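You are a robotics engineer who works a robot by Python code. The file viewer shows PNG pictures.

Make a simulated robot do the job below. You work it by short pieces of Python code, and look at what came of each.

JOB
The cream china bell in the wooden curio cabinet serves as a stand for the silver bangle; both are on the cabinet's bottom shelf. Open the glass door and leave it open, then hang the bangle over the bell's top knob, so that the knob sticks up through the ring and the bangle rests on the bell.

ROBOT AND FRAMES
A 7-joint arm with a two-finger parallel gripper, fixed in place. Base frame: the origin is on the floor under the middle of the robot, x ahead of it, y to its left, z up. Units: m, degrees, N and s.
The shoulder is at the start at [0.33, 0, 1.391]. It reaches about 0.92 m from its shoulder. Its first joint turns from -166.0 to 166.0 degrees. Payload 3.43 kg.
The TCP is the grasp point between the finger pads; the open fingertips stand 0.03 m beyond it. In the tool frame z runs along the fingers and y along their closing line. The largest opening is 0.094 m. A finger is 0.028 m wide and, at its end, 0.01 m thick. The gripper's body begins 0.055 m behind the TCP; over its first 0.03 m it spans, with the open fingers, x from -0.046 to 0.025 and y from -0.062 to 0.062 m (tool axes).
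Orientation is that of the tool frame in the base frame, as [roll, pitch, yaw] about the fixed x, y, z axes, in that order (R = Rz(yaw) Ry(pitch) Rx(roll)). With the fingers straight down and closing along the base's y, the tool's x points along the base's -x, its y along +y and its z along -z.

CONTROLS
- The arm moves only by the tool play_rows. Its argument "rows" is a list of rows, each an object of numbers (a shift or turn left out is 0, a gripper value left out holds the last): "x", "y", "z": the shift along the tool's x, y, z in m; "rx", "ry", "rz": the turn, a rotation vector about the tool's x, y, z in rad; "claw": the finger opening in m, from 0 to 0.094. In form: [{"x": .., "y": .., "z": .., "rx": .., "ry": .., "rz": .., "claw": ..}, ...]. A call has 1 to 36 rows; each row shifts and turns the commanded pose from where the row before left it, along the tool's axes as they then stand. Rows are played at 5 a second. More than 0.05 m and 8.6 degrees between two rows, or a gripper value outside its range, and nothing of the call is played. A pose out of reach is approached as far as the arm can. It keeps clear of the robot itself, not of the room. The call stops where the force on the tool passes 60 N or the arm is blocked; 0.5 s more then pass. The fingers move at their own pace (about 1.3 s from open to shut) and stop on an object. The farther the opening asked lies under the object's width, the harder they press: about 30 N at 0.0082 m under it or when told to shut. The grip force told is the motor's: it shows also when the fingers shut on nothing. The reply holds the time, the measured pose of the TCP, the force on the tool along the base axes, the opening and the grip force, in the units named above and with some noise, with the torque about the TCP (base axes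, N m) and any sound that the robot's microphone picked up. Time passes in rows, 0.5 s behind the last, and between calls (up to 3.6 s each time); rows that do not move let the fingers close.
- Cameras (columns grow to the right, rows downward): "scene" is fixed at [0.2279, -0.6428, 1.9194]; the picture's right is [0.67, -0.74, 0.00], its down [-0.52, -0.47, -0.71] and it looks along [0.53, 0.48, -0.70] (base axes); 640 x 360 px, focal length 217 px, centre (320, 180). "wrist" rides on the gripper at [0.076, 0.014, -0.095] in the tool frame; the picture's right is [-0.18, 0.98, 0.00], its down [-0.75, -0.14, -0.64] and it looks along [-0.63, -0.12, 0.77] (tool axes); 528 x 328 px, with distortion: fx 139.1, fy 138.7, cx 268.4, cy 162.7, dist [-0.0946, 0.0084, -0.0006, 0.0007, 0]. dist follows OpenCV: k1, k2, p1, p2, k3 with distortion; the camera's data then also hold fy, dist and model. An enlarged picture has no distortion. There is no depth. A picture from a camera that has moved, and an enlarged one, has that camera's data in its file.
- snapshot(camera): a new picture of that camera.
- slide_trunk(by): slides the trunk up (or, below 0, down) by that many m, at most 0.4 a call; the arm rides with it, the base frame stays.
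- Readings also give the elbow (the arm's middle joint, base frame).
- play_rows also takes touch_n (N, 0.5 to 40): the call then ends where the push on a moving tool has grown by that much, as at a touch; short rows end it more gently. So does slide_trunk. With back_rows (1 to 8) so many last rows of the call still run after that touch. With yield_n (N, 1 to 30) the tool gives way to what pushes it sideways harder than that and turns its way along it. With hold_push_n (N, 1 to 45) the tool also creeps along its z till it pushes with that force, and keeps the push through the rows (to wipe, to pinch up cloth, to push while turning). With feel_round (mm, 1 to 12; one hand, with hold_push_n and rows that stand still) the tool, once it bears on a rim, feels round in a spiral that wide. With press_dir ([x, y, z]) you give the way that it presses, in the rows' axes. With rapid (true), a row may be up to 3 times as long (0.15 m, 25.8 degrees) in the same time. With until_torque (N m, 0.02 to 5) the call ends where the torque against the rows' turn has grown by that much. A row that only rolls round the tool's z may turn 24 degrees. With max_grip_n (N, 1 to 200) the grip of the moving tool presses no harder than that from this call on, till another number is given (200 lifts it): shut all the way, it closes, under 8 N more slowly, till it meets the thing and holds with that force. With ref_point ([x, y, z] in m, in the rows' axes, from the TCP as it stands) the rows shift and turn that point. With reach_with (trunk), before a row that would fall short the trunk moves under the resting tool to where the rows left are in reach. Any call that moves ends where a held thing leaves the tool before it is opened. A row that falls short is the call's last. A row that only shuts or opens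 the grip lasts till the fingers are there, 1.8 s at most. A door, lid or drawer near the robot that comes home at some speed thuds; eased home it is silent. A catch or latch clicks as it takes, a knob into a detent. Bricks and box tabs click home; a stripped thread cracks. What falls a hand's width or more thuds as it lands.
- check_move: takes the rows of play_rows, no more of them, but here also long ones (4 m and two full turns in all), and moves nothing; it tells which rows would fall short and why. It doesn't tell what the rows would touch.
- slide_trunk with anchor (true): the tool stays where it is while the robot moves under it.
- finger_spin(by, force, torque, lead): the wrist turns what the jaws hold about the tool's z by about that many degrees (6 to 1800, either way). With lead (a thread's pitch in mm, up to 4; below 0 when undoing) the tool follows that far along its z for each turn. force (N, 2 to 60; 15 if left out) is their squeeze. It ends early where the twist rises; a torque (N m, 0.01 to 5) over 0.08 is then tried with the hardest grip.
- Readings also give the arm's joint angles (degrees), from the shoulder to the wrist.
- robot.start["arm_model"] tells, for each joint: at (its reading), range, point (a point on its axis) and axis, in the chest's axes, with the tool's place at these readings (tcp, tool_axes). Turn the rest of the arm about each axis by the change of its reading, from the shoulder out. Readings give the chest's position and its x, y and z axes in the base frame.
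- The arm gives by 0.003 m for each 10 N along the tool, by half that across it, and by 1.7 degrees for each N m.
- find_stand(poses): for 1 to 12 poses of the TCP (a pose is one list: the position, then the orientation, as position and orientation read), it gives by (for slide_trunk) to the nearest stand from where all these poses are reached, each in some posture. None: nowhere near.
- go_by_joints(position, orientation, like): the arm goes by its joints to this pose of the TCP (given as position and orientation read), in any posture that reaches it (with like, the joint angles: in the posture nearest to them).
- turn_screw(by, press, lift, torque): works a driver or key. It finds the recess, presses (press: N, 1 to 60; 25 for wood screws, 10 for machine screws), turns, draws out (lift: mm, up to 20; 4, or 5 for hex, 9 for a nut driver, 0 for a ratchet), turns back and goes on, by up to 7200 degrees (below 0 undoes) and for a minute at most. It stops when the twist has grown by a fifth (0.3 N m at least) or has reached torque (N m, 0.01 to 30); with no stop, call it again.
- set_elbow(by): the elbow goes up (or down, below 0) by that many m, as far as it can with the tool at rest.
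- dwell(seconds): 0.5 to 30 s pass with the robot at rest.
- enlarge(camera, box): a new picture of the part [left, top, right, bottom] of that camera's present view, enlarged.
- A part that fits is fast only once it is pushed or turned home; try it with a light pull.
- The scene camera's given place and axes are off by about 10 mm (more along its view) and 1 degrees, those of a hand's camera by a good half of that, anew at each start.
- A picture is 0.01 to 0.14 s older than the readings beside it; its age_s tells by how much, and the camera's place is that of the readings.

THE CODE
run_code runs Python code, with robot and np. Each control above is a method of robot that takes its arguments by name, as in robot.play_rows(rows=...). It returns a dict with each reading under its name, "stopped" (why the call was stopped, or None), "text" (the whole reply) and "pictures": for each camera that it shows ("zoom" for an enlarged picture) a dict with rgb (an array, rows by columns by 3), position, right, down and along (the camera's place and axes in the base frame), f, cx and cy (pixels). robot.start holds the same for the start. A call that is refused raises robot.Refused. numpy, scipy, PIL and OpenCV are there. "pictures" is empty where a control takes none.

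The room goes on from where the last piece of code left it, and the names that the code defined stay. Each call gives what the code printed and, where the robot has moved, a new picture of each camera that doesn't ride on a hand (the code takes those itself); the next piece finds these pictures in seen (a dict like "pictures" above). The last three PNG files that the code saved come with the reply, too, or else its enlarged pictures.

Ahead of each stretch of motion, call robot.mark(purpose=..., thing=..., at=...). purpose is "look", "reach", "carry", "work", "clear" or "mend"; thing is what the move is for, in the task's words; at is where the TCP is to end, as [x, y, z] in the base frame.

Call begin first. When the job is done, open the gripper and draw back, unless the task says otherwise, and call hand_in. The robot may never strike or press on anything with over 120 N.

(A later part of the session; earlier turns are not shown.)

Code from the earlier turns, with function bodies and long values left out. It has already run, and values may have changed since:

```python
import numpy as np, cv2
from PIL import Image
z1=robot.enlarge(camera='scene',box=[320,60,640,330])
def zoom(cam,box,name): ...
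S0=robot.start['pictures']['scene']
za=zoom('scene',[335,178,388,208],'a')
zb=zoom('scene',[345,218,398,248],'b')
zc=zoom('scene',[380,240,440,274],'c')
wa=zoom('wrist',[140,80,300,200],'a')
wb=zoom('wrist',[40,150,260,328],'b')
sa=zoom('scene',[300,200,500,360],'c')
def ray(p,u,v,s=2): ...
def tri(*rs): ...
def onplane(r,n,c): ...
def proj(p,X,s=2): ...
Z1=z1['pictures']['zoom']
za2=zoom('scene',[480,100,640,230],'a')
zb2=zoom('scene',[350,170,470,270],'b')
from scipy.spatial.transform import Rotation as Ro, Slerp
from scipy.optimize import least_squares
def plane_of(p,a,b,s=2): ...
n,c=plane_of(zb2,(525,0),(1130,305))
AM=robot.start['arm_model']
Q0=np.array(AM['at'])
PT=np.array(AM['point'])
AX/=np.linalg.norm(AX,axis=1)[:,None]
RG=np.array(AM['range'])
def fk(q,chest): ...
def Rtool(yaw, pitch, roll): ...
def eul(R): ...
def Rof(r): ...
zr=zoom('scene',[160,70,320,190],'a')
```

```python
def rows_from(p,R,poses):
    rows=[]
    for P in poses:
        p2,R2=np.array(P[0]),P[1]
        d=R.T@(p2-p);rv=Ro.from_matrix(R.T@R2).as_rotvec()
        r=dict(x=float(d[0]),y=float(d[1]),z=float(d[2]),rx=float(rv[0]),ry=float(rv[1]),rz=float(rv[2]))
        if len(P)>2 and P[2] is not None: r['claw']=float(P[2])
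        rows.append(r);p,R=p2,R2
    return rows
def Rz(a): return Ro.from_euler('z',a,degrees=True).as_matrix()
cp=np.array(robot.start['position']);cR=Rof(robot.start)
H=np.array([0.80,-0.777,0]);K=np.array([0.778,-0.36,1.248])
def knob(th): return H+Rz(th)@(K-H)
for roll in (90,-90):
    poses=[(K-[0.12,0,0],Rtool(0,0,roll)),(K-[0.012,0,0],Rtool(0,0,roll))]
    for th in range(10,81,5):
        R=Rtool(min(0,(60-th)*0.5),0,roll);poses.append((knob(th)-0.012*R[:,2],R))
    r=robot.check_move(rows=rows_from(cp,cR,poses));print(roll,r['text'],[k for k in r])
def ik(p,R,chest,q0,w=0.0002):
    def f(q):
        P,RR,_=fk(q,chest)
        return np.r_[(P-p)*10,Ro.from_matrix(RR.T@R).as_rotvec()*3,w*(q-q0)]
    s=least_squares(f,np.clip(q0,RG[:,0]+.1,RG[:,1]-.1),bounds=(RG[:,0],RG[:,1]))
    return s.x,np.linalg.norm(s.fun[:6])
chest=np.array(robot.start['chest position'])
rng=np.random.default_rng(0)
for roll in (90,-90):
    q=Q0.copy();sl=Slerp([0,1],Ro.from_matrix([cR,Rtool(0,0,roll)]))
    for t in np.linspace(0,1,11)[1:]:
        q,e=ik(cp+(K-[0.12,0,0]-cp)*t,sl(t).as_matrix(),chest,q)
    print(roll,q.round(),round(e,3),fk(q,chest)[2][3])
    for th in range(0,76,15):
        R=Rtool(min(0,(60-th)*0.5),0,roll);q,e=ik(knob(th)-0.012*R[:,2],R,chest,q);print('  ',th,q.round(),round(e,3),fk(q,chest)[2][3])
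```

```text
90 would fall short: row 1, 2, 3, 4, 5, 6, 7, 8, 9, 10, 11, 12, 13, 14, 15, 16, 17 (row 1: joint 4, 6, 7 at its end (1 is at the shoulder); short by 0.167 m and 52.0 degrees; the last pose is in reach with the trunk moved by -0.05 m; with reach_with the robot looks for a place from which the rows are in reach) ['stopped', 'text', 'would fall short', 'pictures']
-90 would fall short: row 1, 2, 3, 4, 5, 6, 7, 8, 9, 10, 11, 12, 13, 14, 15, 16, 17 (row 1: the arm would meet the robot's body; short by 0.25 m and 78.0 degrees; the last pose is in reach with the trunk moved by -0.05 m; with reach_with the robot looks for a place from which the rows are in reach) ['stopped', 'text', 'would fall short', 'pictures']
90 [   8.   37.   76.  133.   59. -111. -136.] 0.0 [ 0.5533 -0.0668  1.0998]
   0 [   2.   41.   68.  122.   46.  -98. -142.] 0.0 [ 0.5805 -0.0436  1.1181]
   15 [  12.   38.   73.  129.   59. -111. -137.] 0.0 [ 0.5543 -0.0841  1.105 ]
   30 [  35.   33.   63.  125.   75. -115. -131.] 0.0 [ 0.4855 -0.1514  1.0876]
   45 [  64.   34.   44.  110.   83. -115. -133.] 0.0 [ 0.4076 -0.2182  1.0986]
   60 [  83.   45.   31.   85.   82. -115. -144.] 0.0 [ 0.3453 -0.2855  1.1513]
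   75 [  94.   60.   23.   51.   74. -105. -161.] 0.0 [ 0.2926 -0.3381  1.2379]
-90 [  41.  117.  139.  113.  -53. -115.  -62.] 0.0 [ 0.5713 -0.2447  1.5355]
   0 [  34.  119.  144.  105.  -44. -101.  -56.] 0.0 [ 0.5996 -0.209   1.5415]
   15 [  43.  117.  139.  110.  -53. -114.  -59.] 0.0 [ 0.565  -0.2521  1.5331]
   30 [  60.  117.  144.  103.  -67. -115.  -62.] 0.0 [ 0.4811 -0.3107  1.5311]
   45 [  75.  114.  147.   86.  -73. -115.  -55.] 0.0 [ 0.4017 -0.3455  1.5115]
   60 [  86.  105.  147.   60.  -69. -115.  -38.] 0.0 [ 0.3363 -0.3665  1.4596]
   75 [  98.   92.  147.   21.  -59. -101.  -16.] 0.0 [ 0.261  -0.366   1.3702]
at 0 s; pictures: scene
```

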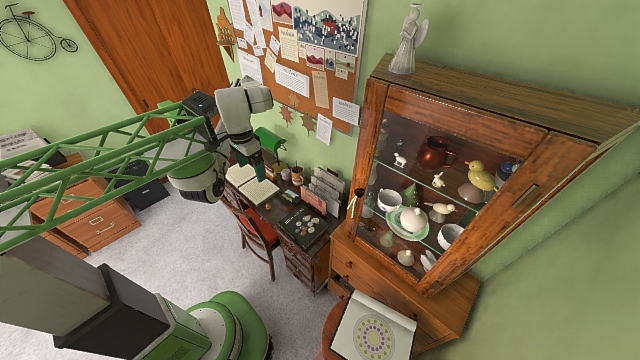

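```python
import time
def rotm(a,t):
    Kx=np.array([[0,-a[2],a[1]],[a[2],0,-a[0]],[-a[1],a[0],0]]);return np.eye(3)+np.sin(t)*Kx+(1-np.cos(t))*Kx@Kx
TCP0=np.array(AM['tcp']);TA0=np.array(AM['tool_axes']).T
def fk(q,chest,jac=False):
    R=np.eye(3);t=np.zeros(3);pts=[];axs=[]
    for i in range(7):
        pts.append(R@PT[i]+t+chest);axs.append(R@AX[i])
        Ri=rotm(AX[i],np.radians(q[i]-Q0[i]))
        t=t+R@(PT[i]-Ri@PT[i]);R=R@Ri
    P=R@TCP0+t+chest;pts=np.array(pts)
    if jac:
        axs=np.array(axs);return P,R@TA0,pts,np.r_[np.cross(axs,P-pts).T,axs.T]
    return P,R@TA0,pts
def rv(R):
    v=np.array([R[2,1]-R[1,2],R[0,2]-R[2,0],R[1,0]-R[0,1]])/2;s=np.linalg.norm(v);a=np.arctan2(s,(np.trace(R)-1)/2)
    return v/s*a if s>1e-9 else v
def ik2(p,R,chest,q0,n=60,center=0.0):
    q=np.array(q0,float);mid=RG.mean(1);half=(RG[:,1]-RG[:,0])/2
    for it in range(n):
        P,RR,_,J=fk(q,chest,True);e=np.r_[p-P,0.3*rv(R@RR.T)];J[3:]*=0.3
        if np.linalg.norm(e)<1e-4 and (center==0 or it>8):break
        Ji=J.T@np.linalg.inv(J@J.T+1e-5*np.eye(6));dq=Ji@e
        if center and it<8: dq+=(np.eye(7)-Ji@J)@(-center*((q-mid)/half)**7)
        m=np.abs(dq).max()
        if m>0.4:dq*=0.4/m
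        q=np.clip(q+np.degrees(dq),RG[:,0],RG[:,1])
    return q,np.linalg.norm(e)
def margin(q): return np.minimum(q-RG[:,0],RG[:,1]-q).min()
def sols(p,R,chest,N=150):
    out=[]
    for i in range(N):
        q,e=ik2(p,R,chest,rng.uniform(RG[:,0],RG[:,1]))
        if e<1e-3 and all(np.abs(q-o).max()>15 for o in out): out.append(q)
    return sorted(out,key=lambda q:np.linalg.norm(q-Q0))
t0=time.time()
for roll in (90,-90):
    R=Rtool(-15,0,roll)
    print('roll',roll)
    for q in sols(K-0.12*R[:,2],R,chest): print(q.round(),round(margin(q)),fk(q,chest)[2][3].round(2),round(np.linalg.norm(q-Q0)))
R=Rtool(0,35,0);print('bangle')
for q in sols(np.array([0.88,-0.415,0.88]),R,chest): print(q.round(),round(margin(q)),fk(q,chest)[2][3].round(2),round(np.linalg.norm(q-Q0)))
R=Rtool(-20,35,0);print('bell')
for q in sols(np.array([0.87,-0.62,0.90]),R,chest-[0,0,0.15]): print(q.round(),round(margin(q)),fk(q,chest-[0,0,.15])[2][3].round(2),round(np.linalg.norm(q-Q0)))
print(time.time()-t0)
```

```text
] 249
[ -91.   -2.  146.  144.   46.  -64. -113.] 1 [ 0.35 -0.04  1.02] 251
[-48. -66.  65. 128. -45. -17.  12.] 0 [ 0.13 -0.27  1.23] 255
[  -0.   10.   75.  125. -117.   72.   40.] 22 [ 0.41 -0.04  1.03] 261
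[  22.    6.   49.  125. -116.   67.   43.] 22 [ 0.38 -0.05  1.02] 263
[  -5.   62.  115.  129. -143.  115.    0.] 0 [ 0.65 -0.    1.2 ] 264
[  44.    4.   26.  125. -115.   65.   44.] 22 [ 0.36 -0.05  1.02] 269
[ -56.   -9.  121.  125. -113.   56.   49.] 22 [ 0.31 -0.08  1.03] 273
[  41.  122.  147.  128.  -42. -110.  109.] 0 [ 0.57 -0.23  1.56] 275
[ 107.    3.  -52.  144.   46.  -63. -112.] 3 [ 0.35 -0.05  1.02] 276
[  62.    4.    7.  125. -115.   63.   45.] 22 [ 0.36 -0.06  1.02] 276
[ -79.   -5.  146.  125. -114.   60.   47.] 1 [ 0.34 -0.07  1.02] 284
[ 124.    4.  -71.  144.   45.  -61. -111.] 3 [ 0.34 -0.05  1.02] 292
[ -44.  -49.   87.  126. -122.   21.   87.] 17 [ 0.15 -0.22  1.15] 292
[ 133.   64. -115.  128.  -41.  -17.    6.] 19 [ 0.13 -0.26  1.22] 294
[  96.    5.  -28.  125. -114.   61.   46.] 22 [ 0.34 -0.07  1.02] 295
[ 130.   72. -116.  126.  -56.  -20.   27.] 21 [ 0.13 -0.29  1.26] 296
[ 137.   50. -113.  136.   -2.  -22.  -43.] 11 [ 0.15 -0.21  1.14] 296
[ 124.   86. -121.  125.  -66.  -31.   48.] 22 [ 0.15 -0.32  1.35] 299
[ 140.   42. -110.  139.   16.  -28.  -64.] 8 [ 0.17 -0.18  1.11] 300
[ 112.    6.  -46.  125. -114.   59.   48.] 22 [ 0.33 -0.07  1.02] 307
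[ 101.  115. -147.  125.  -65.  -65.   73.] 0 [ 0.28 -0.35  1.52] 310
[ 134.   14.  -72.  125. -113.   51.   53.] 22 [ 0.29 -0.1   1.03] 322
[ 138.   39.  -89.  125. -115.   29.   72.] 22 [ 0.18 -0.18  1.1 ] 324
[ -47.  -64.   85.  131. -154.   18.  130.] 2 [ 0.13 -0.27  1.23] 330
[-164.   -6. -124.  125. -116.   68.   42.] 0 [ 0.38 -0.05  1.02] 340
[-143.   -5. -147.  125. -115.   65.   44.] 0 [ 0.37 -0.05  1.02] 343
[ 132.   68.  -95.  133. -164.   19.  143.] 0 [ 0.13 -0.28  1.25] 361
[ 118.  100. -115.  143.  141.   46. -147.] 4 [ 0.19 -0.34  1.44] 387
[ 126.   84. -104.  140.  159.   30. -172.] 0 [ 0.14 -0.32  1.34] 397
roll -90
[  34.  119.  138.  129.  -37. -115.  -64.] 0 [ 0.6  -0.21  1.55] 161
[ -42.  -41.   90.  125. -116.   27. -106.] 22 [ 0.17 -0.19  1.11] 209
[  -3.   12.   78.  125. -117.   73. -141.] 22 [ 0.42 -0.03  1.03] 212
[ -44.  -53.   87.  127. -127.   19.  -85.] 13 [ 0.15 -0.23  1.17] 214
[  35.    5.   36.  125. -115.   66. -136.] 22 [ 0.37 -0.05  1.02] 214
[ -52.  -10.  116.  125. -113.   55. -130.] 22 [ 0.31 -0.09  1.03] 217
[ -46.  -59.   86.  128. -139.   17.  -70.] 7 [ 0.14 -0.25  1.2 ] 220
[ -10.   38.  102.  127. -128.   97. -158.] 14 [0.56 0.   1.09] 228
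[ -48.  -65.   65.  128.  -43.  -17. -172.] 0 [ 0.13 -0.27  1.22] 229
[  71.    4.   -2.  125. -115.   63. -135.] 22 [ 0.35 -0.06  1.02] 231
[  -7.   60.   94.  142.   32. -115.   23.] 0 [0.65 0.   1.21] 232
[ -79.   -5.  146.  125. -114.   60. -133.] 1 [ 0.34 -0.07  1.02] 234
[  -7.   55.  111.  128. -137.  110. -172.] 0 [0.63 0.   1.16] 240
[ 109.  107. -138.  125.  -67.  -55. -114.] 9 [ 0.24 -0.35  1.47] 246
[ 122.   88. -123.  125.  -67.  -34. -129.] 22 [ 0.16 -0.33  1.36] 250
[ 135.   55.  -93.  127. -131.   18.  -80.] 20 [ 0.14 -0.24  1.18] 258
[ 111.    6.  -44.  125. -114.   59. -132.] 22 [ 0.33 -0.07  1.02] 259
[ 132.   68.  -95.  133. -164.   19.  -37.] 0 [ 0.13 -0.28  1.25] 265
[ 139.   33.  -87.  125. -113.   33. -114.] 22 [ 0.2  -0.16  1.08] 269
[-15.  22.  82. 144.  46. -84.  52.] 3 [0.48 0.   1.05] 269
[ 132.   65. -115.  128.  -44.  -17. -170.] 2 [ 0.13 -0.27  1.22] 272
[ -1.   5.  58. 144.  46. -69.  64.] 3 [ 0.38 -0.03  1.02] 283
[ 45.   2.  11. 144.  46. -65.  66.] 3 [ 0.36 -0.04  1.02] 296
[-43.  -8.  95. 144.  44. -58.  72.] 3 [ 0.32 -0.06  1.02] 296
[-58.  -4. 111. 144.  45. -62.  69.] 3 [ 0.34 -0.05  1.02] 297
[-164.   -6. -124.  125. -116.   68. -138.] 0 [ 0.38 -0.05  1.02] 302
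[-143.   -5. -147.  125. -115.   65. -136.] 0 [ 0.37 -0.05  1.02] 305
[ 74.   2. -19. 144.  46. -64.  67.] 3 [ 0.35 -0.04  1.02] 310
[ 90.   2. -35. 144.  46. -64.  67.] 3 [ 0.35 -0.05  1.02] 320
[-40. -40.  72. 140.  20. -30. 111.] 7 [ 0.18 -0.17  1.1 ] 325
[-44. -53.  66. 134. -10. -20. 146.] 13 [ 0.14 -0.22  1.16] 347
[-46. -60.  65. 130. -30. -17. 172.] 0 [ 0.14 -0.25  1.19] 364
[143.  20. -99. 143.  39. -46.  84.] 4 [ 0.25 -0.1   1.04] 366
[-157.   -3. -147.  144.   46.  -66.   65.] 0 [ 0.37 -0.04  1.02] 366
[ 141.   35. -106.  141.   26.  -33.  103.] 6 [ 0.19 -0.16  1.08] 372
[ 134.   60. -115.  130.  -30.  -17.  172.] 0 [ 0.14 -0.25  1.19] 396
[ 128.   81. -102.  139.  164.   28.    2.] 0 [ 0.14 -0.31  1.33] 412
[ 116.  102. -117.  143.  140.   48.   35.] 4 [ 0.2  -0.34  1.45] 414
bangle
[  33.   41.   58.   32. -153.   54. -100.] 11 [ 0.53 -0.16  1.12] 211
[  28.   43.   74.   35. -164.   56. -104.] 0 [ 0.54 -0.16  1.13] 212
[  40.   38.   35.   29. -139.   50.  -96.] 25 [ 0.51 -0.18  1.12] 212
[  47.   38.    9.   27. -121.   45.  -93.] 25 [ 0.5  -0.19  1.12] 217
[ 59.  40. -35.  25. -87.  37. -91.] 23 [ 0.48 -0.21  1.13] 232
[ 63.  42. -53.  26. -72.  33. -91.] 24 [ 0.48 -0.22  1.13] 241
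[ 67.  46. -79.  29. -47.  28. -95.] 27 [ 0.47 -0.24  1.14] 257
[ 31.  66. 117.  32. -31. -53.  71.] 30 [ 0.6  -0.2   1.23] 264
[ 39.  71. 147.  27. -59. -45.  65.] 0 [ 0.58 -0.23  1.24] 264
[-114.  -45.  111.   27.  -56.   30.  -93.] 21 [ 0.47 -0.23  1.14] 268
[  69.   50.  -96.   33.  -26.   23. -101.] 31 [ 0.46 -0.25  1.15] 269
[-117.  -42.  127.   26.  -72.   34.  -92.] 20 [ 0.48 -0.22  1.13] 271
[-110.  -53.   74.   36.  -11.   20. -107.] 13 [ 0.46 -0.26  1.16] 273
[ 25.  58.  88.  38.  -5. -58.  82.] 36 [ 0.6  -0.17  1.19] 274
[-122.  -40.  147.   25.  -89.   38.  -91.] 0 [ 0.49 -0.21  1.13] 276
[-109.  -56.   66.   41.    5.   16. -116.] 10 [ 0.46 -0.27  1.17] 279
[  71.   54. -109.   38.   -5.   18. -110.] 36 [ 0.46 -0.26  1.16] 281
[ 24.  48.  62.  43.  14. -59.  94.] 41 [ 0.58 -0.15  1.16] 290
[  71.   58. -119.   44.   18.   14. -124.] 28 [ 0.46 -0.28  1.18] 294
[-109.  -62.   55.   51.   46.   11. -145.] 4 [ 0.46 -0.29  1.2 ] 302
[ 26.  42.  44.  47.  26. -58. 102.] 45 [ 0.56 -0.14  1.13] 303
[  59.   70. -131.   33. -154.  -23.   73.] 10 [ 0.53 -0.28  1.24] 305
[  55.   71. -147.   28. -132.  -28.   67.] 0 [ 0.54 -0.27  1.24] 309
[-152.  -43. -106.   35. -164.   56. -104.] 0 [ 0.54 -0.16  1.13] 312
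[ 34.  37.  20.  50.  38. -54. 112.] 48 [ 0.53 -0.15  1.11] 320
[-140.  -38. -145.   29. -138.   50.  -96.] 2 [ 0.51 -0.18  1.12] 324
[  69.   66. -131.   55.   71.   12. -163.] 9 [ 0.48 -0.3   1.22] 328
[-152.  -63.  -76.   34.  -19.  -56.   75.] 3 [ 0.6  -0.18  1.21] 350
[ 55.  34. -26.  53.  56. -44. 125.] 47 [ 0.48 -0.19  1.1 ] 352
[  30.   69.  147.   49.  143.   55. -138.] 0 [ 0.61 -0.18  1.23] 357
[ 64.  37. -46.  54.  64. -38. 131.] 41 [ 0.46 -0.21  1.11] 367
[  24.   58.  120.   44.  164.   59. -123.] 0 [ 0.6  -0.15  1.18] 371
[ 70.  41. -63.  55.  72. -32. 136.] 36 [ 0.45 -0.23  1.12] 381
[-122.  -35.  147.   54.   59.  -42.  127.] 0 [ 0.47 -0.19  1.11] 385
[-115.  -38.  132.   55.   65.  -37.  132.] 15 [ 0.46 -0.21  1.11] 387
[-107.  -46.  104.   56.   79.  -26.  139.] 20 [ 0.45 -0.25  1.14] 398
[-151.  -39. -147.   48.   32.  -56.  107.] 0 [ 0.55 -0.15  1.12] 402
[ 74.  54. -93.  56.  93. -16. 142.] 30 [ 0.45 -0.28  1.17] 408
[-106.  -54.   87.   56.   93.  -16.  141.] 12 [ 0.45 -0.28  1.17] 410
[  70.   63. -108.   51.  136.  -11.  116.] 28 [ 0.48 -0.29  1.21] 424
[-156.  -58.  -60.   44.  164.   59. -123.] 0 [ 0.59 -0.15  1.18] 426
[  66.   66. -113.   44.  164.  -14.   95.] 0 [ 0.5  -0.29  1.23] 433
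[-113.  -66.   68.   45.  159.  -14.   98.] 0 [ 0.49 -0.29  1.23] 434
bell
[ 50.  74. 138.  21. 119.  39. -97.] 9 [ 0.53 -0.28  1.11] 340
[ 56.  66. -27.  21.  61. -39. 134.] 19 [ 0.54 -0.28  1.12] 365
[ 64.  67. -64.  31.  84. -32. 146.] 26 [ 0.51 -0.3   1.11] 395
[ 66.  71. -79.  30.  99. -27. 146.] 26 [ 0.51 -0.31  1.12] 408
[-122.  -65.  147.   24.   64.  -38.  137.] 0 [ 0.53 -0.28  1.11] 413
[ 62.  74. -89.  22. 120. -27. 135.] 20 [ 0.53 -0.3   1.14] 418
4.657872200012207
at 0 s; pictures: none, as the robot has not moved
```

```python
def showpath(q0,q1,chest,n=11):
    a=fk(q0,chest)[0];b=fk(q1,chest)[0];u=(b-a)/np.linalg.norm(b-a)
    for t in np.linspace(0,1,n):
        P,R,pts=fk(q0+(q1-q0)*t,chest)
        s=np.clip((P-a)@u,0,np.linalg.norm(b-a))
        print(' %.1f'%t,'tcp',P.round(2),'dev %.2f'%np.linalg.norm(P-a-s*u),'wrist',pts[5].round(2),'elbow',pts[3].round(2),'cam',(P+R@[.076,.014,-.095]).round(2))
for roll,seed in ((-90,[15,10,55,125,-116,68,-137]),(90,[15,10,55,125,-116,68,43]),(90,[15,10,50,140,46,-70,-115]),(-90,[15,10,50,140,46,-70,65])):
    R=Rtool(-15,0,roll);q,e=ik2(K-0.11*R[:,2],R,chest,seed);print(roll,q.round(),e)
    showpath(Q0,q,chest)
    for th in range(0,76,15):
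        R=Rtool(-15+th*0.1,0,roll);q,e=ik2(knob(th)-0.012*R[:,2],R,chest,q,center=0.2);print('  ',th,q.round(),round(e,3),fk(q,chest)[2][3].round(2))
```

```text
-90 [  15.    8.   56.  124. -117.   68. -138.] 1.8124829353571606e-06
 0.0 tcp [ 0.46 -0.12  1.46] dev 0.00 wrist [ 0.46 -0.12  1.67] elbow [0.63 0.15 1.56] cam [ 0.38 -0.1   1.56]
 0.1 tcp [ 0.44 -0.18  1.47] dev 0.06 wrist [ 0.5  -0.11  1.65] elbow [0.66 0.14 1.5 ] cam [ 0.39 -0.13  1.57]
 0.2 tcp [ 0.43 -0.23  1.5 ] dev 0.12 wrist [ 0.54 -0.11  1.63] elbow [0.68 0.11 1.43] cam [ 0.41 -0.15  1.59]
 0.3 tcp [ 0.43 -0.27  1.54] dev 0.17 wrist [ 0.57 -0.12  1.59] elbow [0.69 0.08 1.36] cam [ 0.44 -0.17  1.61]
 0.4 tcp [ 0.46 -0.29  1.59] dev 0.21 wrist [ 0.59 -0.14  1.55] elbow [0.69 0.05 1.29] cam [ 0.49 -0.18  1.62]
 0.5 tcp [ 0.51 -0.31  1.61] dev 0.24 wrist [ 0.6  -0.16  1.5 ] elbow [0.66 0.02 1.23] cam [ 0.54 -0.19  1.61]
 0.6 tcp [ 0.58 -0.32  1.6 ] dev 0.25 wrist [ 0.6  -0.19  1.45] elbow [ 0.63 -0.01  1.17] cam [ 0.59 -0.2   1.58]
 0.7 tcp [ 0.64 -0.33  1.56] dev 0.24 wrist [ 0.59 -0.22  1.39] elbow [ 0.58 -0.04  1.12] cam [ 0.63 -0.21  1.52]
 0.8 tcp [ 0.69 -0.34  1.47] dev 0.19 wrist [ 0.56 -0.24  1.34] elbow [ 0.52 -0.05  1.08] cam [ 0.65 -0.23  1.44]
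 0.9 tcp [ 0.7  -0.34  1.37] dev 0.11 wrist [ 0.52 -0.26  1.29] elbow [ 0.46 -0.06  1.04] cam [ 0.64 -0.24  1.35]
 1.0 tcp [ 0.67 -0.33  1.25] dev 0.00 wrist [ 0.47 -0.28  1.25] elbow [ 0.39 -0.05  1.03] cam [ 0.6  -0.23  1.26]
   0 [  17.   18.   48.  112. -126.   63. -142.] 0.0 [ 0.46 -0.07  1.05]
   15 [  28.   14.   50.  117. -114.   75. -143.] 0.0 [ 0.42 -0.08  1.04]
   30 [  47.   19.   48.  111. -106.   90. -148.] 0.0 [ 0.41 -0.12  1.05]
   45 [  70.   28.   36.   95. -103.  100. -153.] 0.0 [ 0.38 -0.19  1.08]
   60 [  90.   40.   21.   69. -100.  101. -163.] 0.0 [ 0.32 -0.26  1.13]
   75 [ 102.   64.    7.   19.  -97.   97. -172.] 0.079 [ 0.25 -0.34  1.26]
90 [  15.    8.   56.  124. -117.   68.   42.] 1.8183164145243204e-06
 0.0 tcp [ 0.46 -0.12  1.46] dev 0.00 wrist [ 0.46 -0.12  1.67] elbow [0.63 0.15 1.56] cam [ 0.38 -0.1   1.56]
 0.1 tcp [ 0.44 -0.18  1.47] dev 0.06 wrist [ 0.5  -0.11  1.65] elbow [0.66 0.14 1.5 ] cam [ 0.4  -0.11  1.56]
 0.2 tcp [ 0.43 -0.23  1.5 ] dev 0.12 wrist [ 0.54 -0.11  1.63] elbow [0.68 0.11 1.43] cam [ 0.42 -0.12  1.55]
 0.3 tcp [ 0.43 -0.27  1.54] dev 0.17 wrist [ 0.57 -0.12  1.59] elbow [0.69 0.08 1.36] cam [ 0.44 -0.15  1.54]
 0.4 tcp [ 0.46 -0.29  1.59] dev 0.21 wrist [ 0.59 -0.14  1.55] elbow [0.69 0.05 1.29] cam [ 0.46 -0.18  1.54]
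 0.5 tcp [ 0.51 -0.31  1.61] dev 0.24 wrist [ 0.6  -0.16  1.5 ] elbow [0.66 0.02 1.23] cam [ 0.49 -0.23  1.53]
 0.6 tcp [ 0.58 -0.32  1.6 ] dev 0.25 wrist [ 0.6  -0.19  1.45] elbow [ 0.63 -0.01  1.17] cam [ 0.52 -0.27  1.51]
 0.7 tcp [ 0.64 -0.33  1.56] dev 0.24 wrist [ 0.59 -0.22  1.39] elbow [ 0.58 -0.04  1.12] cam [ 0.55 -0.31  1.48]
 0.8 tcp [ 0.69 -0.34  1.47] dev 0.19 wrist [ 0.56 -0.24  1.34] elbow [ 0.52 -0.05  1.08] cam [ 0.58 -0.35  1.42]
 0.9 tcp [ 0.7  -0.34  1.37] dev 0.11 wrist [ 0.52 -0.26  1.29] elbow [ 0.46 -0.06  1.04] cam [ 0.58 -0.38  1.34]
 1.0 tcp [ 0.67 -0.33  1.25] dev 0.00 wrist [ 0.47 -0.28  1.25] elbow [ 0.39 -0.05  1.03] cam [ 0.56 -0.38  1.23]
   0 [  14.   19.   51.  112. -126.   64.   37.] 0.0 [ 0.46 -0.06  1.05]
   15 [  24.   15.   55.  117. -115.   76.   36.] 0.0 [ 0.42 -0.08  1.04]
   30 [  43.   20.   53.  111. -107.   92.   32.] 0.0 [ 0.42 -0.12  1.05]
   45 [  67.   29.   41.   95. -105.  102.   26.] 0.0 [ 0.39 -0.2   1.08]
   60 [  87.   40.   26.   69. -104.  103.   16.] 0.0 [ 0.33 -0.27  1.13]
   75 [ 100.   64.   18.   20. -107.   99.   -7.] 0.0 [ 0.26 -0.34  1.26]
90 [   9.    5.   47.  143.   45.  -67. -116.] 5.8087048450953144e-05
 0.0 tcp [ 0.46 -0.12  1.46] dev 0.00 wrist [ 0.46 -0.12  1.67] elbow [0.63 0.15 1.56] cam [ 0.38 -0.1   1.56]
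 0.1 tcp [ 0.51 -0.16  1.43] dev 0.01 wrist [ 0.49 -0.11  1.63] elbow [0.66 0.14 1.49] cam [ 0.42 -0.13  1.51]
 0.2 tcp [ 0.55 -0.22  1.41] dev 0.04 wrist [ 0.51 -0.11  1.59] elbow [0.68 0.12 1.43] cam [ 0.46 -0.16  1.48]
 0.3 tcp [ 0.58 -0.27  1.4 ] dev 0.07 wrist [ 0.53 -0.13  1.54] elbow [0.69 0.1  1.36] cam [ 0.49 -0.21  1.45]
 0.4 tcp [ 0.62 -0.31  1.39] dev 0.09 wrist [ 0.55 -0.15  1.5 ] elbow [0.68 0.07 1.29] cam [ 0.51 -0.25  1.42]
 0.5 tcp [ 0.64 -0.35  1.38] dev 0.11 wrist [ 0.55 -0.18  1.45] elbow [0.66 0.04 1.22] cam [ 0.53 -0.3   1.4 ]
 0.6 tcp [ 0.67 -0.37  1.37] dev 0.11 wrist [ 0.55 -0.2   1.41] elbow [0.63 0.01 1.16] cam [ 0.55 -0.33  1.37]
 0.7 tcp [ 0.68 -0.37  1.35] dev 0.11 wrist [ 0.54 -0.23  1.37] elbow [ 0.58 -0.01  1.11] cam [ 0.56 -0.36  1.35]
 0.8 tcp [ 0.69 -0.37  1.32] dev 0.08 wrist [ 0.52 -0.25  1.33] elbow [ 0.52 -0.03  1.07] cam [ 0.57 -0.38  1.31]
 0.9 tcp [ 0.69 -0.36  1.28] dev 0.05 wrist [ 0.5  -0.27  1.29] elbow [ 0.45 -0.04  1.04] cam [ 0.57 -0.39  1.27]
 1.0 tcp [ 0.67 -0.33  1.25] dev 0.00 wrist [ 0.47 -0.28  1.25] elbow [ 0.38 -0.04  1.02] cam [ 0.56 -0.38  1.23]
   0 [   8.   18.   42.  129.   36.  -66. -121.] 0.0 [ 0.47 -0.05  1.05]
   15 [  20.   13.   46.  137.   54.  -76. -123.] 0.0 [ 0.42 -0.06  1.03]
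   30 [  41.   18.   48.  133.   70.  -92. -127.] 0.0 [ 0.42 -0.11  1.04]
   45 [  66.   26.   37.  118.   80. -102. -131.] 0.0 [ 0.39 -0.18  1.07]
   60 [  87.   38.   22.   94.   83. -103. -140.] 0.0 [ 0.33 -0.26  1.12]
   75 [  99.   59.    9.   52.   85.  -99. -159.] 0.0 [ 0.27 -0.33  1.23]
-90 [  9.   5.  47. 143.  45. -67.  64.] 5.806908895699232e-05
 0.0 tcp [ 0.46 -0.12  1.46] dev 0.00 wrist [ 0.46 -0.12  1.67] elbow [0.63 0.15 1.56] cam [ 0.38 -0.1   1.56]
 0.1 tcp [ 0.51 -0.16  1.43] dev 0.01 wrist [ 0.49 -0.11  1.63] elbow [0.66 0.14 1.49] cam [ 0.43 -0.1   1.51]
 0.2 tcp [ 0.55 -0.22  1.41] dev 0.04 wrist [ 0.51 -0.11  1.59] elbow [0.68 0.12 1.43] cam [ 0.48 -0.13  1.46]
 0.3 tcp [ 0.58 -0.27  1.4 ] dev 0.07 wrist [ 0.53 -0.13  1.54] elbow [0.69 0.1  1.36] cam [ 0.53 -0.16  1.41]
 0.4 tcp [ 0.62 -0.31  1.39] dev 0.09 wrist [ 0.55 -0.15  1.5 ] elbow [0.68 0.07 1.29] cam [ 0.57 -0.2   1.37]
 0.5 tcp [ 0.64 -0.35  1.38] dev 0.11 wrist [ 0.55 -0.18  1.45] elbow [0.66 0.04 1.22] cam [ 0.61 -0.24  1.35]
 0.6 tcp [ 0.67 -0.37  1.37] dev 0.11 wrist [ 0.55 -0.2   1.41] elbow [0.63 0.01 1.16] cam [ 0.64 -0.26  1.32]
 0.7 tcp [ 0.68 -0.37  1.35] dev 0.11 wrist [ 0.54 -0.23  1.37] elbow [ 0.58 -0.01  1.11] cam [ 0.65 -0.27  1.3 ]
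 0.8 tcp [ 0.69 -0.37  1.32] dev 0.08 wrist [ 0.52 -0.25  1.33] elbow [ 0.52 -0.03  1.07] cam [ 0.65 -0.26  1.28]
 0.9 tcp [ 0.69 -0.36  1.28] dev 0.05 wrist [ 0.5  -0.27  1.29] elbow [ 0.45 -0.04  1.04] cam [ 0.63 -0.25  1.27]
 1.0 tcp [ 0.67 -0.33  1.25] dev 0.00 wrist [ 0.47 -0.28  1.25] elbow [ 0.38 -0.04  1.02] cam [ 0.6  -0.23  1.26]
   0 [  7.  19.  43. 129.  36. -66.  58.] 0.0 [ 0.47 -0.04  1.05]
   15 [ 19.  13.  48. 137.  54. -77.  57.] 0.0 [ 0.43 -0.06  1.04]
   30 [ 39.  18.  50. 133.  70. -93.  53.] 0.0 [ 0.42 -0.11  1.05]
   45 [  65.   27.   38.  118.   79. -102.   49.] 0.0 [ 0.39 -0.18  1.07]
   60 [  86.   38.   23.   94.   83. -103.   40.] 0.0 [ 0.33 -0.26  1.12]
   75 [  98.   59.   12.   52.   83. -100.   20.] 0.0 [ 0.27 -0.33  1.23]
at 0 s; pictures: none, as the robot has not moved
```

```python
Rk=Rtool(-15,0,-90);pre=K-0.10*Rk[:,2]
q,e=ik2(pre,Rk,chest,[12,10,42,140,44,-67,64]);print(q,e)
robot.mark(purpose='reach',thing='knob of the glass door',at=[float(v) for v in K-0.012*Rk[:,2]])
r=robot.go_by_joints(position=[float(v) for v in pre],orientation=[float(v) for v in eul(Rk)],like=[float(v) for v in q])
print(r['text'])
def snap(name,cam='wrist'):
    r=robot.snapshot(camera=cam);p=r['pictures'][cam]
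    Image.fromarray(p['rgb']).resize((p['rgb'].shape[1]*2,p['rgb'].shape[0]*2),Image.LANCZOS).save(name+'.png');return p
W1=snap('a')
```

```text
[ 12.159    6.0476  42.8464 141.6454  43.9538 -67.0308  64.0234] 2.3026207878285807e-06
t: 3.4
position: [0.6827, -0.334, 1.2479]
orientation: [90.1, 0.0, 75.0]
wrist_force: [0.2, -0.2, -0.5]
wrist_torque: [0.0, 0.0, -0.02]
finger_gap: 0.094
finger_force: 0.1
joint angles: [27.0, 116.7, 133.2, 127.9, -30.8, -114.6, -56.7]
elbow: [0.6236, -0.1801, 1.5332]
trunk travel left (down, up): [-0.586, 0.024]
chest position: [0.3303, -0.0, 1.3902]
chest axes: [[1.0, 0.0, -0.0002], [0.0, 1.0, 0.0], [0.0002, 0.0, 1.0]]
at 3 s; pictures: scene, a.png
```

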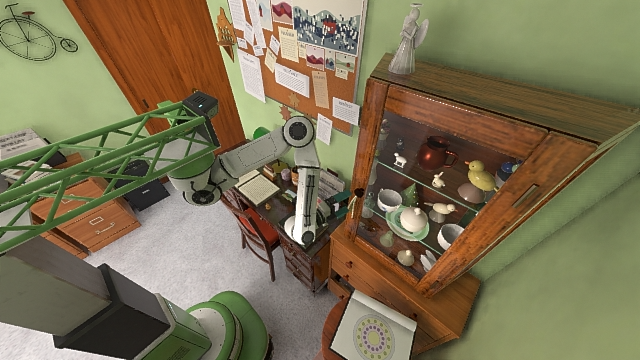

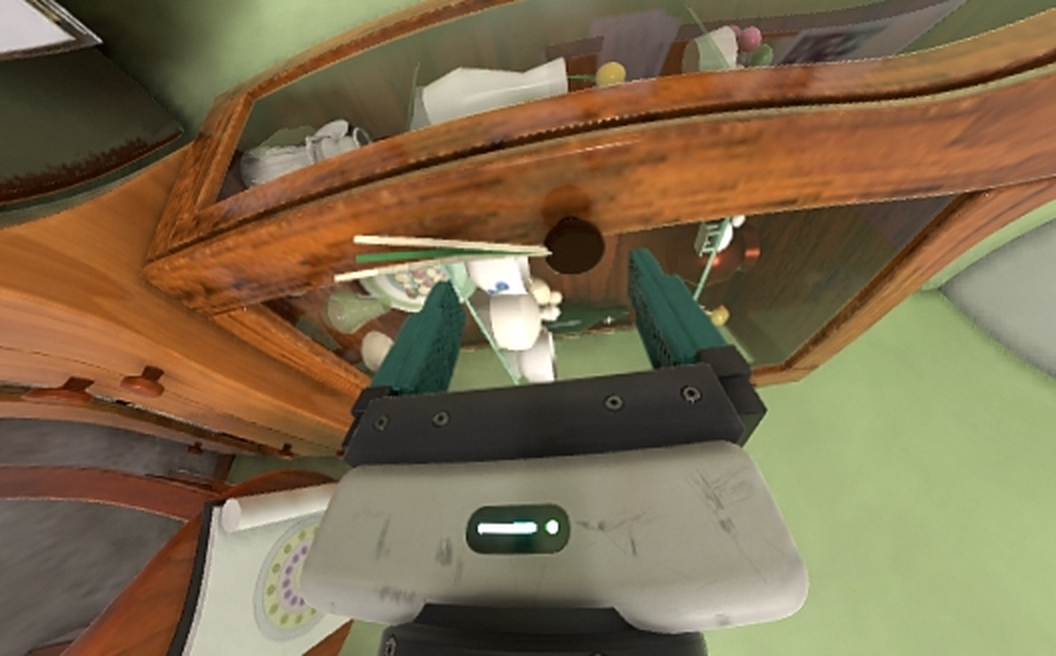

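```python
w1a=zoom('wrist',[243,95,331,150],'a')
w1b=zoom('wrist',[60,100,260,225],'b')
s1a=zoom('scene',[300,170,400,226],'c')
print(W1['position'],W1['along'])
print(proj(w1a,K),proj(s1a,K))
```

```text
[ 0.6098 -0.2348  1.2619] [ 0.5783 -0.807  -0.1195]
[312.6855 292.6716] [749.6382 300.406 ]
at 3 s; pictures: a.png, b.png, c.png
```

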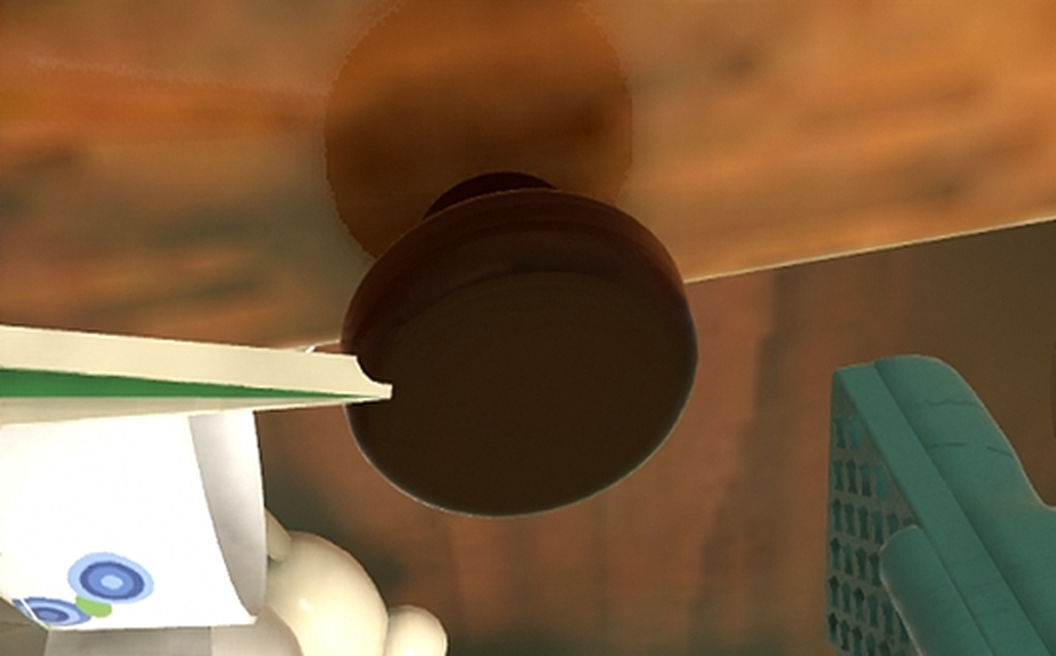

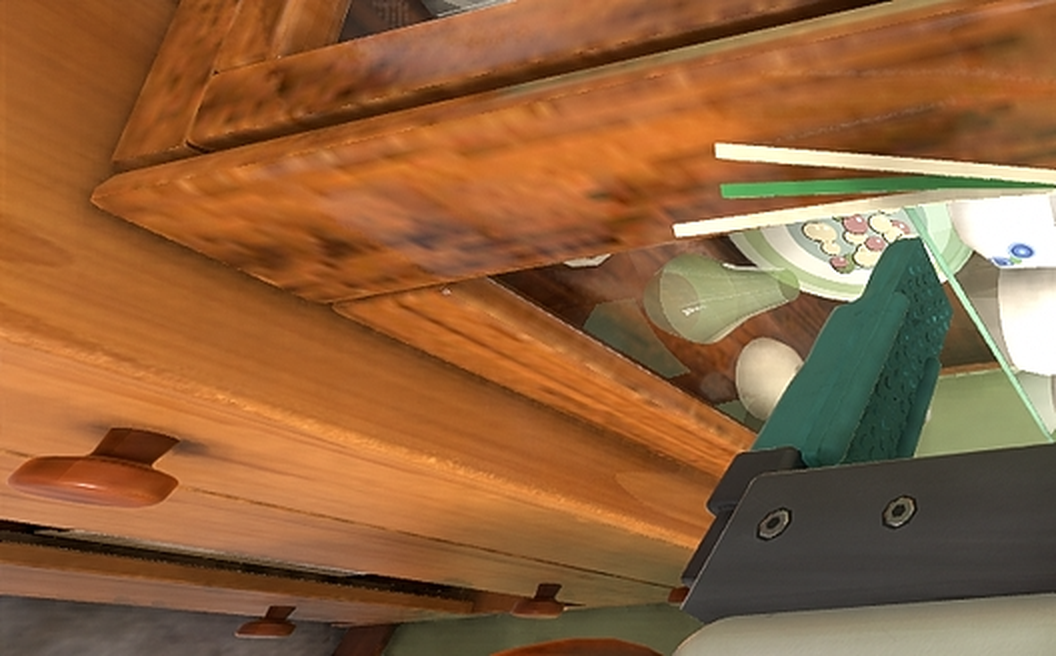

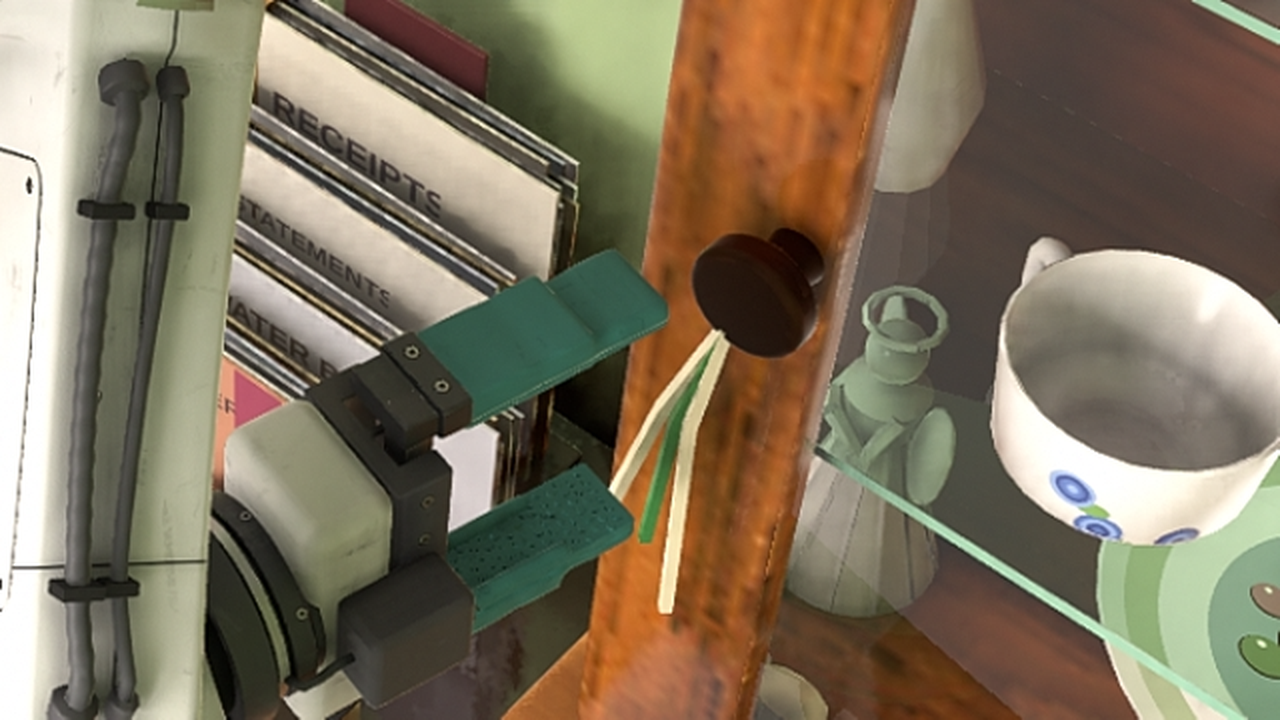

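```python
w1c=zoom('wrist',[200,115,340,202],'a')
w1d=zoom('wrist',[100,0,300,125],'b')
w1e=zoom('wrist',[330,0,528,210],'c')
P1=np.array(r['position']);R1=Rof(r)
for sy in (1,-1):
    for sx in (1,-1):
        X=P1+R1@[0.014*sx,0.047*sy,0.03];print(sx,sy,proj(w1c,X),proj(s1a,X),proj(s1a,P1+R1@[0.014*sx,0.057*sy,0.03]))
print(tri(ray(w1a,520,352),ray(za,581,359)))
```

```text
1 1 [852.4404  69.8634] [564.426  259.7121] [567.0619 237.3344]
-1 1 [847.7184 246.0649] [621.3874 317.7624] [624.5643 295.4274]
1 -1 [176.5383 186.3456] [541.6368 453.1833] [539.4055 472.1264]
-1 -1 [246.045  337.6766] [593.9652 510.5501] [591.2845 529.3961]
(array([ 0.7652, -0.3673,  1.2707]), [0.0029, 0.0029])
at 3 s; pictures: a.png, b.png, c.png
```

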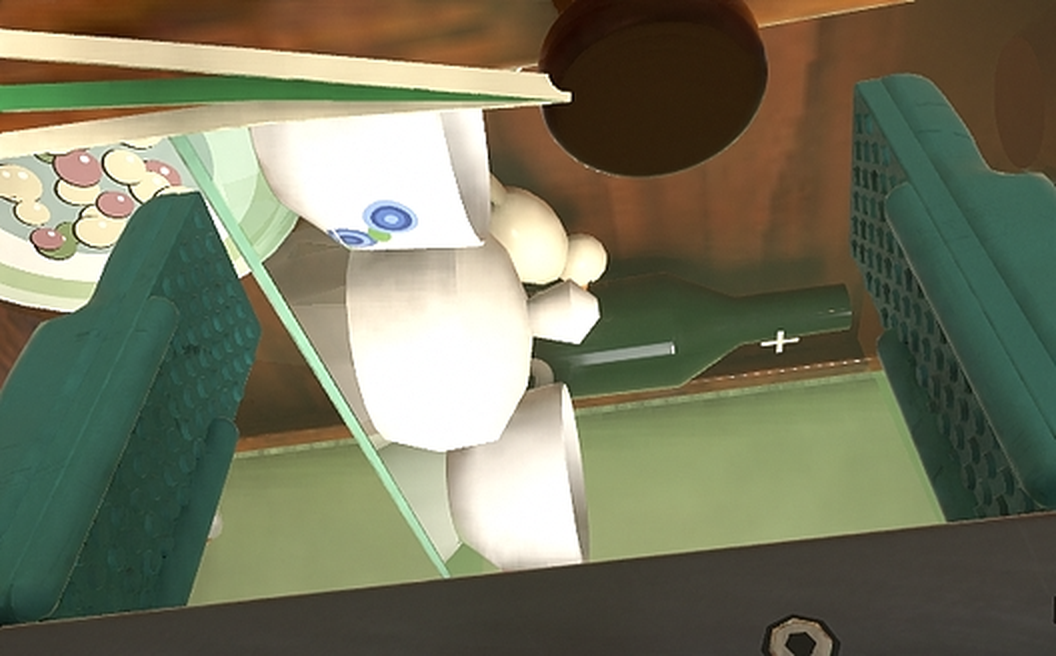

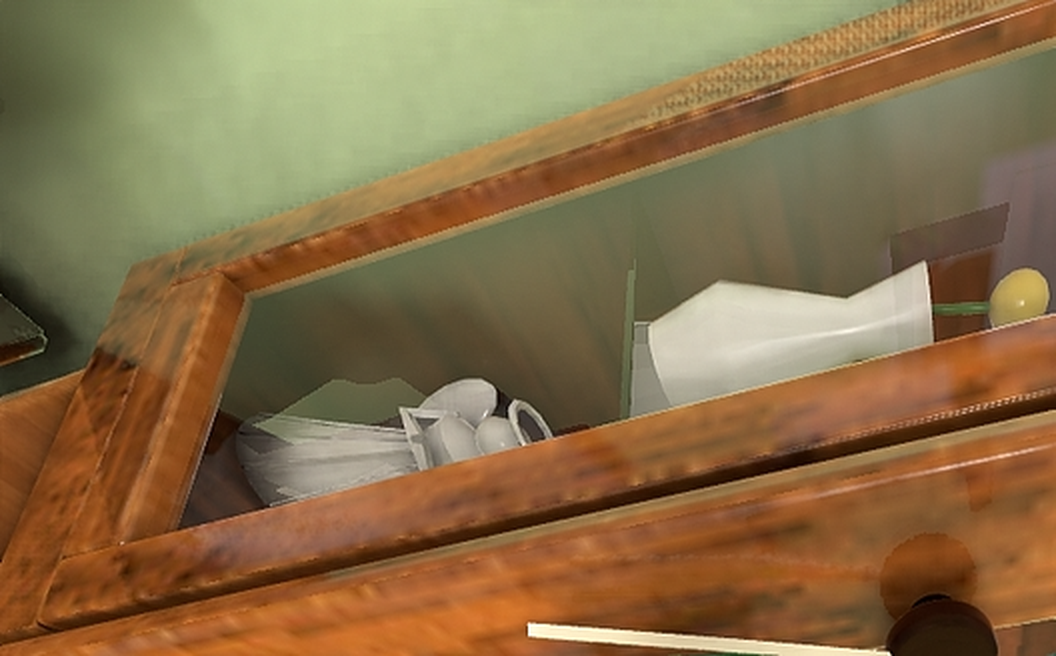

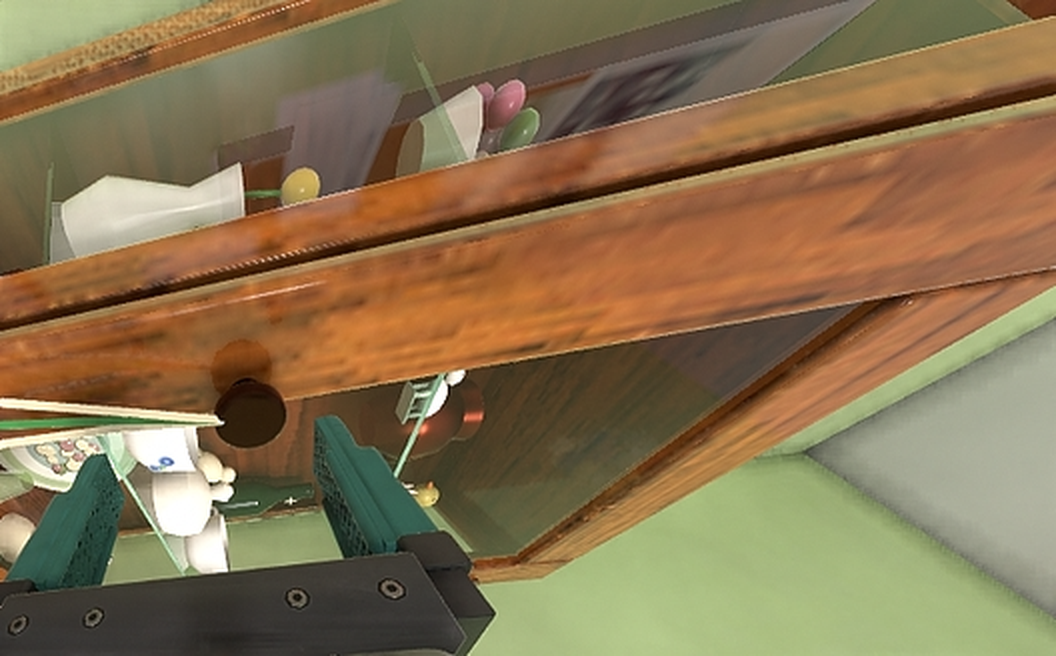

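```python
CAL=np.zeros(12)
def iswrist(p): return np.linalg.norm(np.array(p['position'])-S0['position'])>0.01
def cal(p,c=None):
    c=CAL if c is None else c
    c=c[6:] if iswrist(p) else c[:6]
    M=np.array([p['right'],p['down'],p['along']]).T
    u,_,vt=np.linalg.svd(M);M=u@vt
    M2=M@Ro.from_rotvec(c[3:]).as_matrix()
    o={k:v for k,v in p.items() if k!='rgb'}
    o.update(position=np.array(p['position'])+M@c[:3],right=M2[:,0],down=M2[:,1],along=M2[:,2]);return o
def cray(p,u,v,s=2): return ray(cal(p),u,v,s)
def cproj(p,X,s=2): return proj(cal(p),X,s)
P0=np.array(robot.start['position']);R0=Rof(robot.start)
known=[(w1c,(857,82),P1+R1@[.013,.047,.03],.0012),(w1c,(850,243),P1+R1@[-.013,.047,.03],.0012),(w1c,(198,192),P1+R1@[.013,-.047,.03],.0012),(w1c,(261,325),P1+R1@[-.013,-.047,.03],.0012),
(s1a,(641,277),P1+R1@[0,.056,.03],.002),(s1a,(610,490),P1+R1@[0,-.047,.03],.002),(zr,(779,664),P0+R0@[0,-.056,.03],.002),(zr,(664,575),P0+R0@[0,.047,.03],.002)]
obs={'chestFL':[(wa,750,303),(sa,326,160)],'chestFR':[(wa,237,390),(sa,907,622)],'dk1':[(wa,635,270),(sa,408,291),(w1b,93,481)],'dk2':[(wa,659,217),(sa,395,353),(w1b,265,629)],
'doorBL':[(wa,712,354),(sa,388,162),(w1b,92,203)],'stile':[(wa,657,360),(sa,434,191),(w1b,331,303)],'pad':[(wa,313,167),(sa,522,622)],'hl':[(wa,312,473),(sa,795,380)],
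'hu_top':[(wb,287,524),(za2,708,470)],'hu_bot':[(wb,391,403),(za2,585,592)],'halo':[(wa,722,572),(za,862,403),(w1d,532,428)],'knob':[(w1a,520,352),(za,581,359)],
'tgreen':[(s1a,646,541),(w1b,721,191),(wa,638,486)],'tright':[(s1a,665,611),(w1b,674,231),(wa,631,466)],'tleft':[(zb2,193,281),(w1b,715,150),(wa,652,490)],
'flower':[(s1a,1072,487),(w1c,390,217)],'sugar':[(zb2,698,297),(w1c,570,312)],'vasetop':[(zb,1090,352),(w1b,788,285)],'ttop':[(za,515,428),(w1a,388,391)]}
def BA():
    global CAL
    names=list(obs);X0=np.array([tri(*[cray(*o) for o in obs[n]])[0] for n in names])
    def f(x):
        c=x[:12];X=x[12:].reshape(-1,3);res=[c/np.array([.007,.007,.012,.012,.012,.012,.004,.004,.006,.008,.008,.008])]
        cc={}
        def g(p):
            if id(p) not in cc: cc[id(p)]=cal(p,c)
            return cc[id(p)]
        for p,uv,Y,s in known:
            o,d=ray(g(p),*uv);res.append(np.cross(Y-o,d)/s)
        for n,Y in zip(names,X):
            for p,u,v in obs[n]:
                o,d=ray(g(p),u,v);D=np.linalg.norm(Y-o);res.append(np.cross(Y-o,d)/np.hypot(D*(0.003 if iswrist(p) else 0.0015),0.0007))
        return np.concatenate(res)
    s=least_squares(f,np.r_[CAL,X0.ravel()],loss='soft_l1',x_scale=0.01);CAL=s.x[:12]
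    print('CAL',CAL,s.cost)
    for n in names: print(n,*tri(*[cray(*o) for o in obs[n]]))
    for p,uv,Y,s in known:
        o,d=cray(p,*uv);print(round(np.linalg.norm(np.cross(Y-o,d)),4),end=' ')
BA()
```

```text
CAL [-0.0093 -0.0006  0.0038  0.0007 -0.0051 -0.007   0.0003 -0.0009 -0.0045 -0.0098 -0.0122 -0.0057] 73.98919163470495
chestFL [ 0.735  -0.2424  0.8433] [0.0003, 0.0003]
chestFR [ 0.7322 -0.9324  0.8495] [0.0007, 0.0007]
dk1 [ 0.7132 -0.3975  0.741 ] [0.0023, 0.0015, 0.0024]
dk2 [ 0.6492 -0.4155  0.7567] [0.0713, 0.0202, 0.0569]
doorBL [ 0.7841 -0.3029  0.8534] [0.004, 0.0035, 0.0005]
stile [ 0.7825 -0.3705  0.8599] [0.0012, 0.0007, 0.0005]
pad [ 0.5077 -0.6802  0.8088] [0.0002, 0.0002]
hl [ 0.7759 -0.7551  1.0009] [0.001, 0.001]
hu_top [ 0.7753 -0.7571  1.584 ] [0.0002, 0.0002]
hu_bot [ 0.775  -0.7571  1.5092] [0.0007, 0.0007]
halo [ 0.9686 -0.3159  1.0495] [0.0019, 0.0004, 0.0021]
knob [ 0.7565 -0.3568  1.27  ] [0.0003, 0.0003]
tgreen [ 0.7578 -0.3319  1.1189] [0.0001, 0.0003, 0.0004]
tright [ 0.7572 -0.3446  1.0893] [0.0, 0.0002, 0.0002]
tleft [ 0.7571 -0.3165  1.129 ] [0.0002, 0.0008, 0.001]
flower [ 0.8219 -0.4493  1.1905] [0.0008, 0.0008]
sugar [ 0.8655 -0.5671  1.2318] [0.0002, 0.0002]
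vasetop [ 0.8753 -0.501   0.9899] [0.001, 0.001]
ttop [ 0.7482 -0.3516  1.2547] [0.0002, 0.0002]
0.0002 0.0003 0.0005 0.0005 0.0005 0.0003 0.0013 0.001
at 3 s; pictures: none, as the robot has not moved
```

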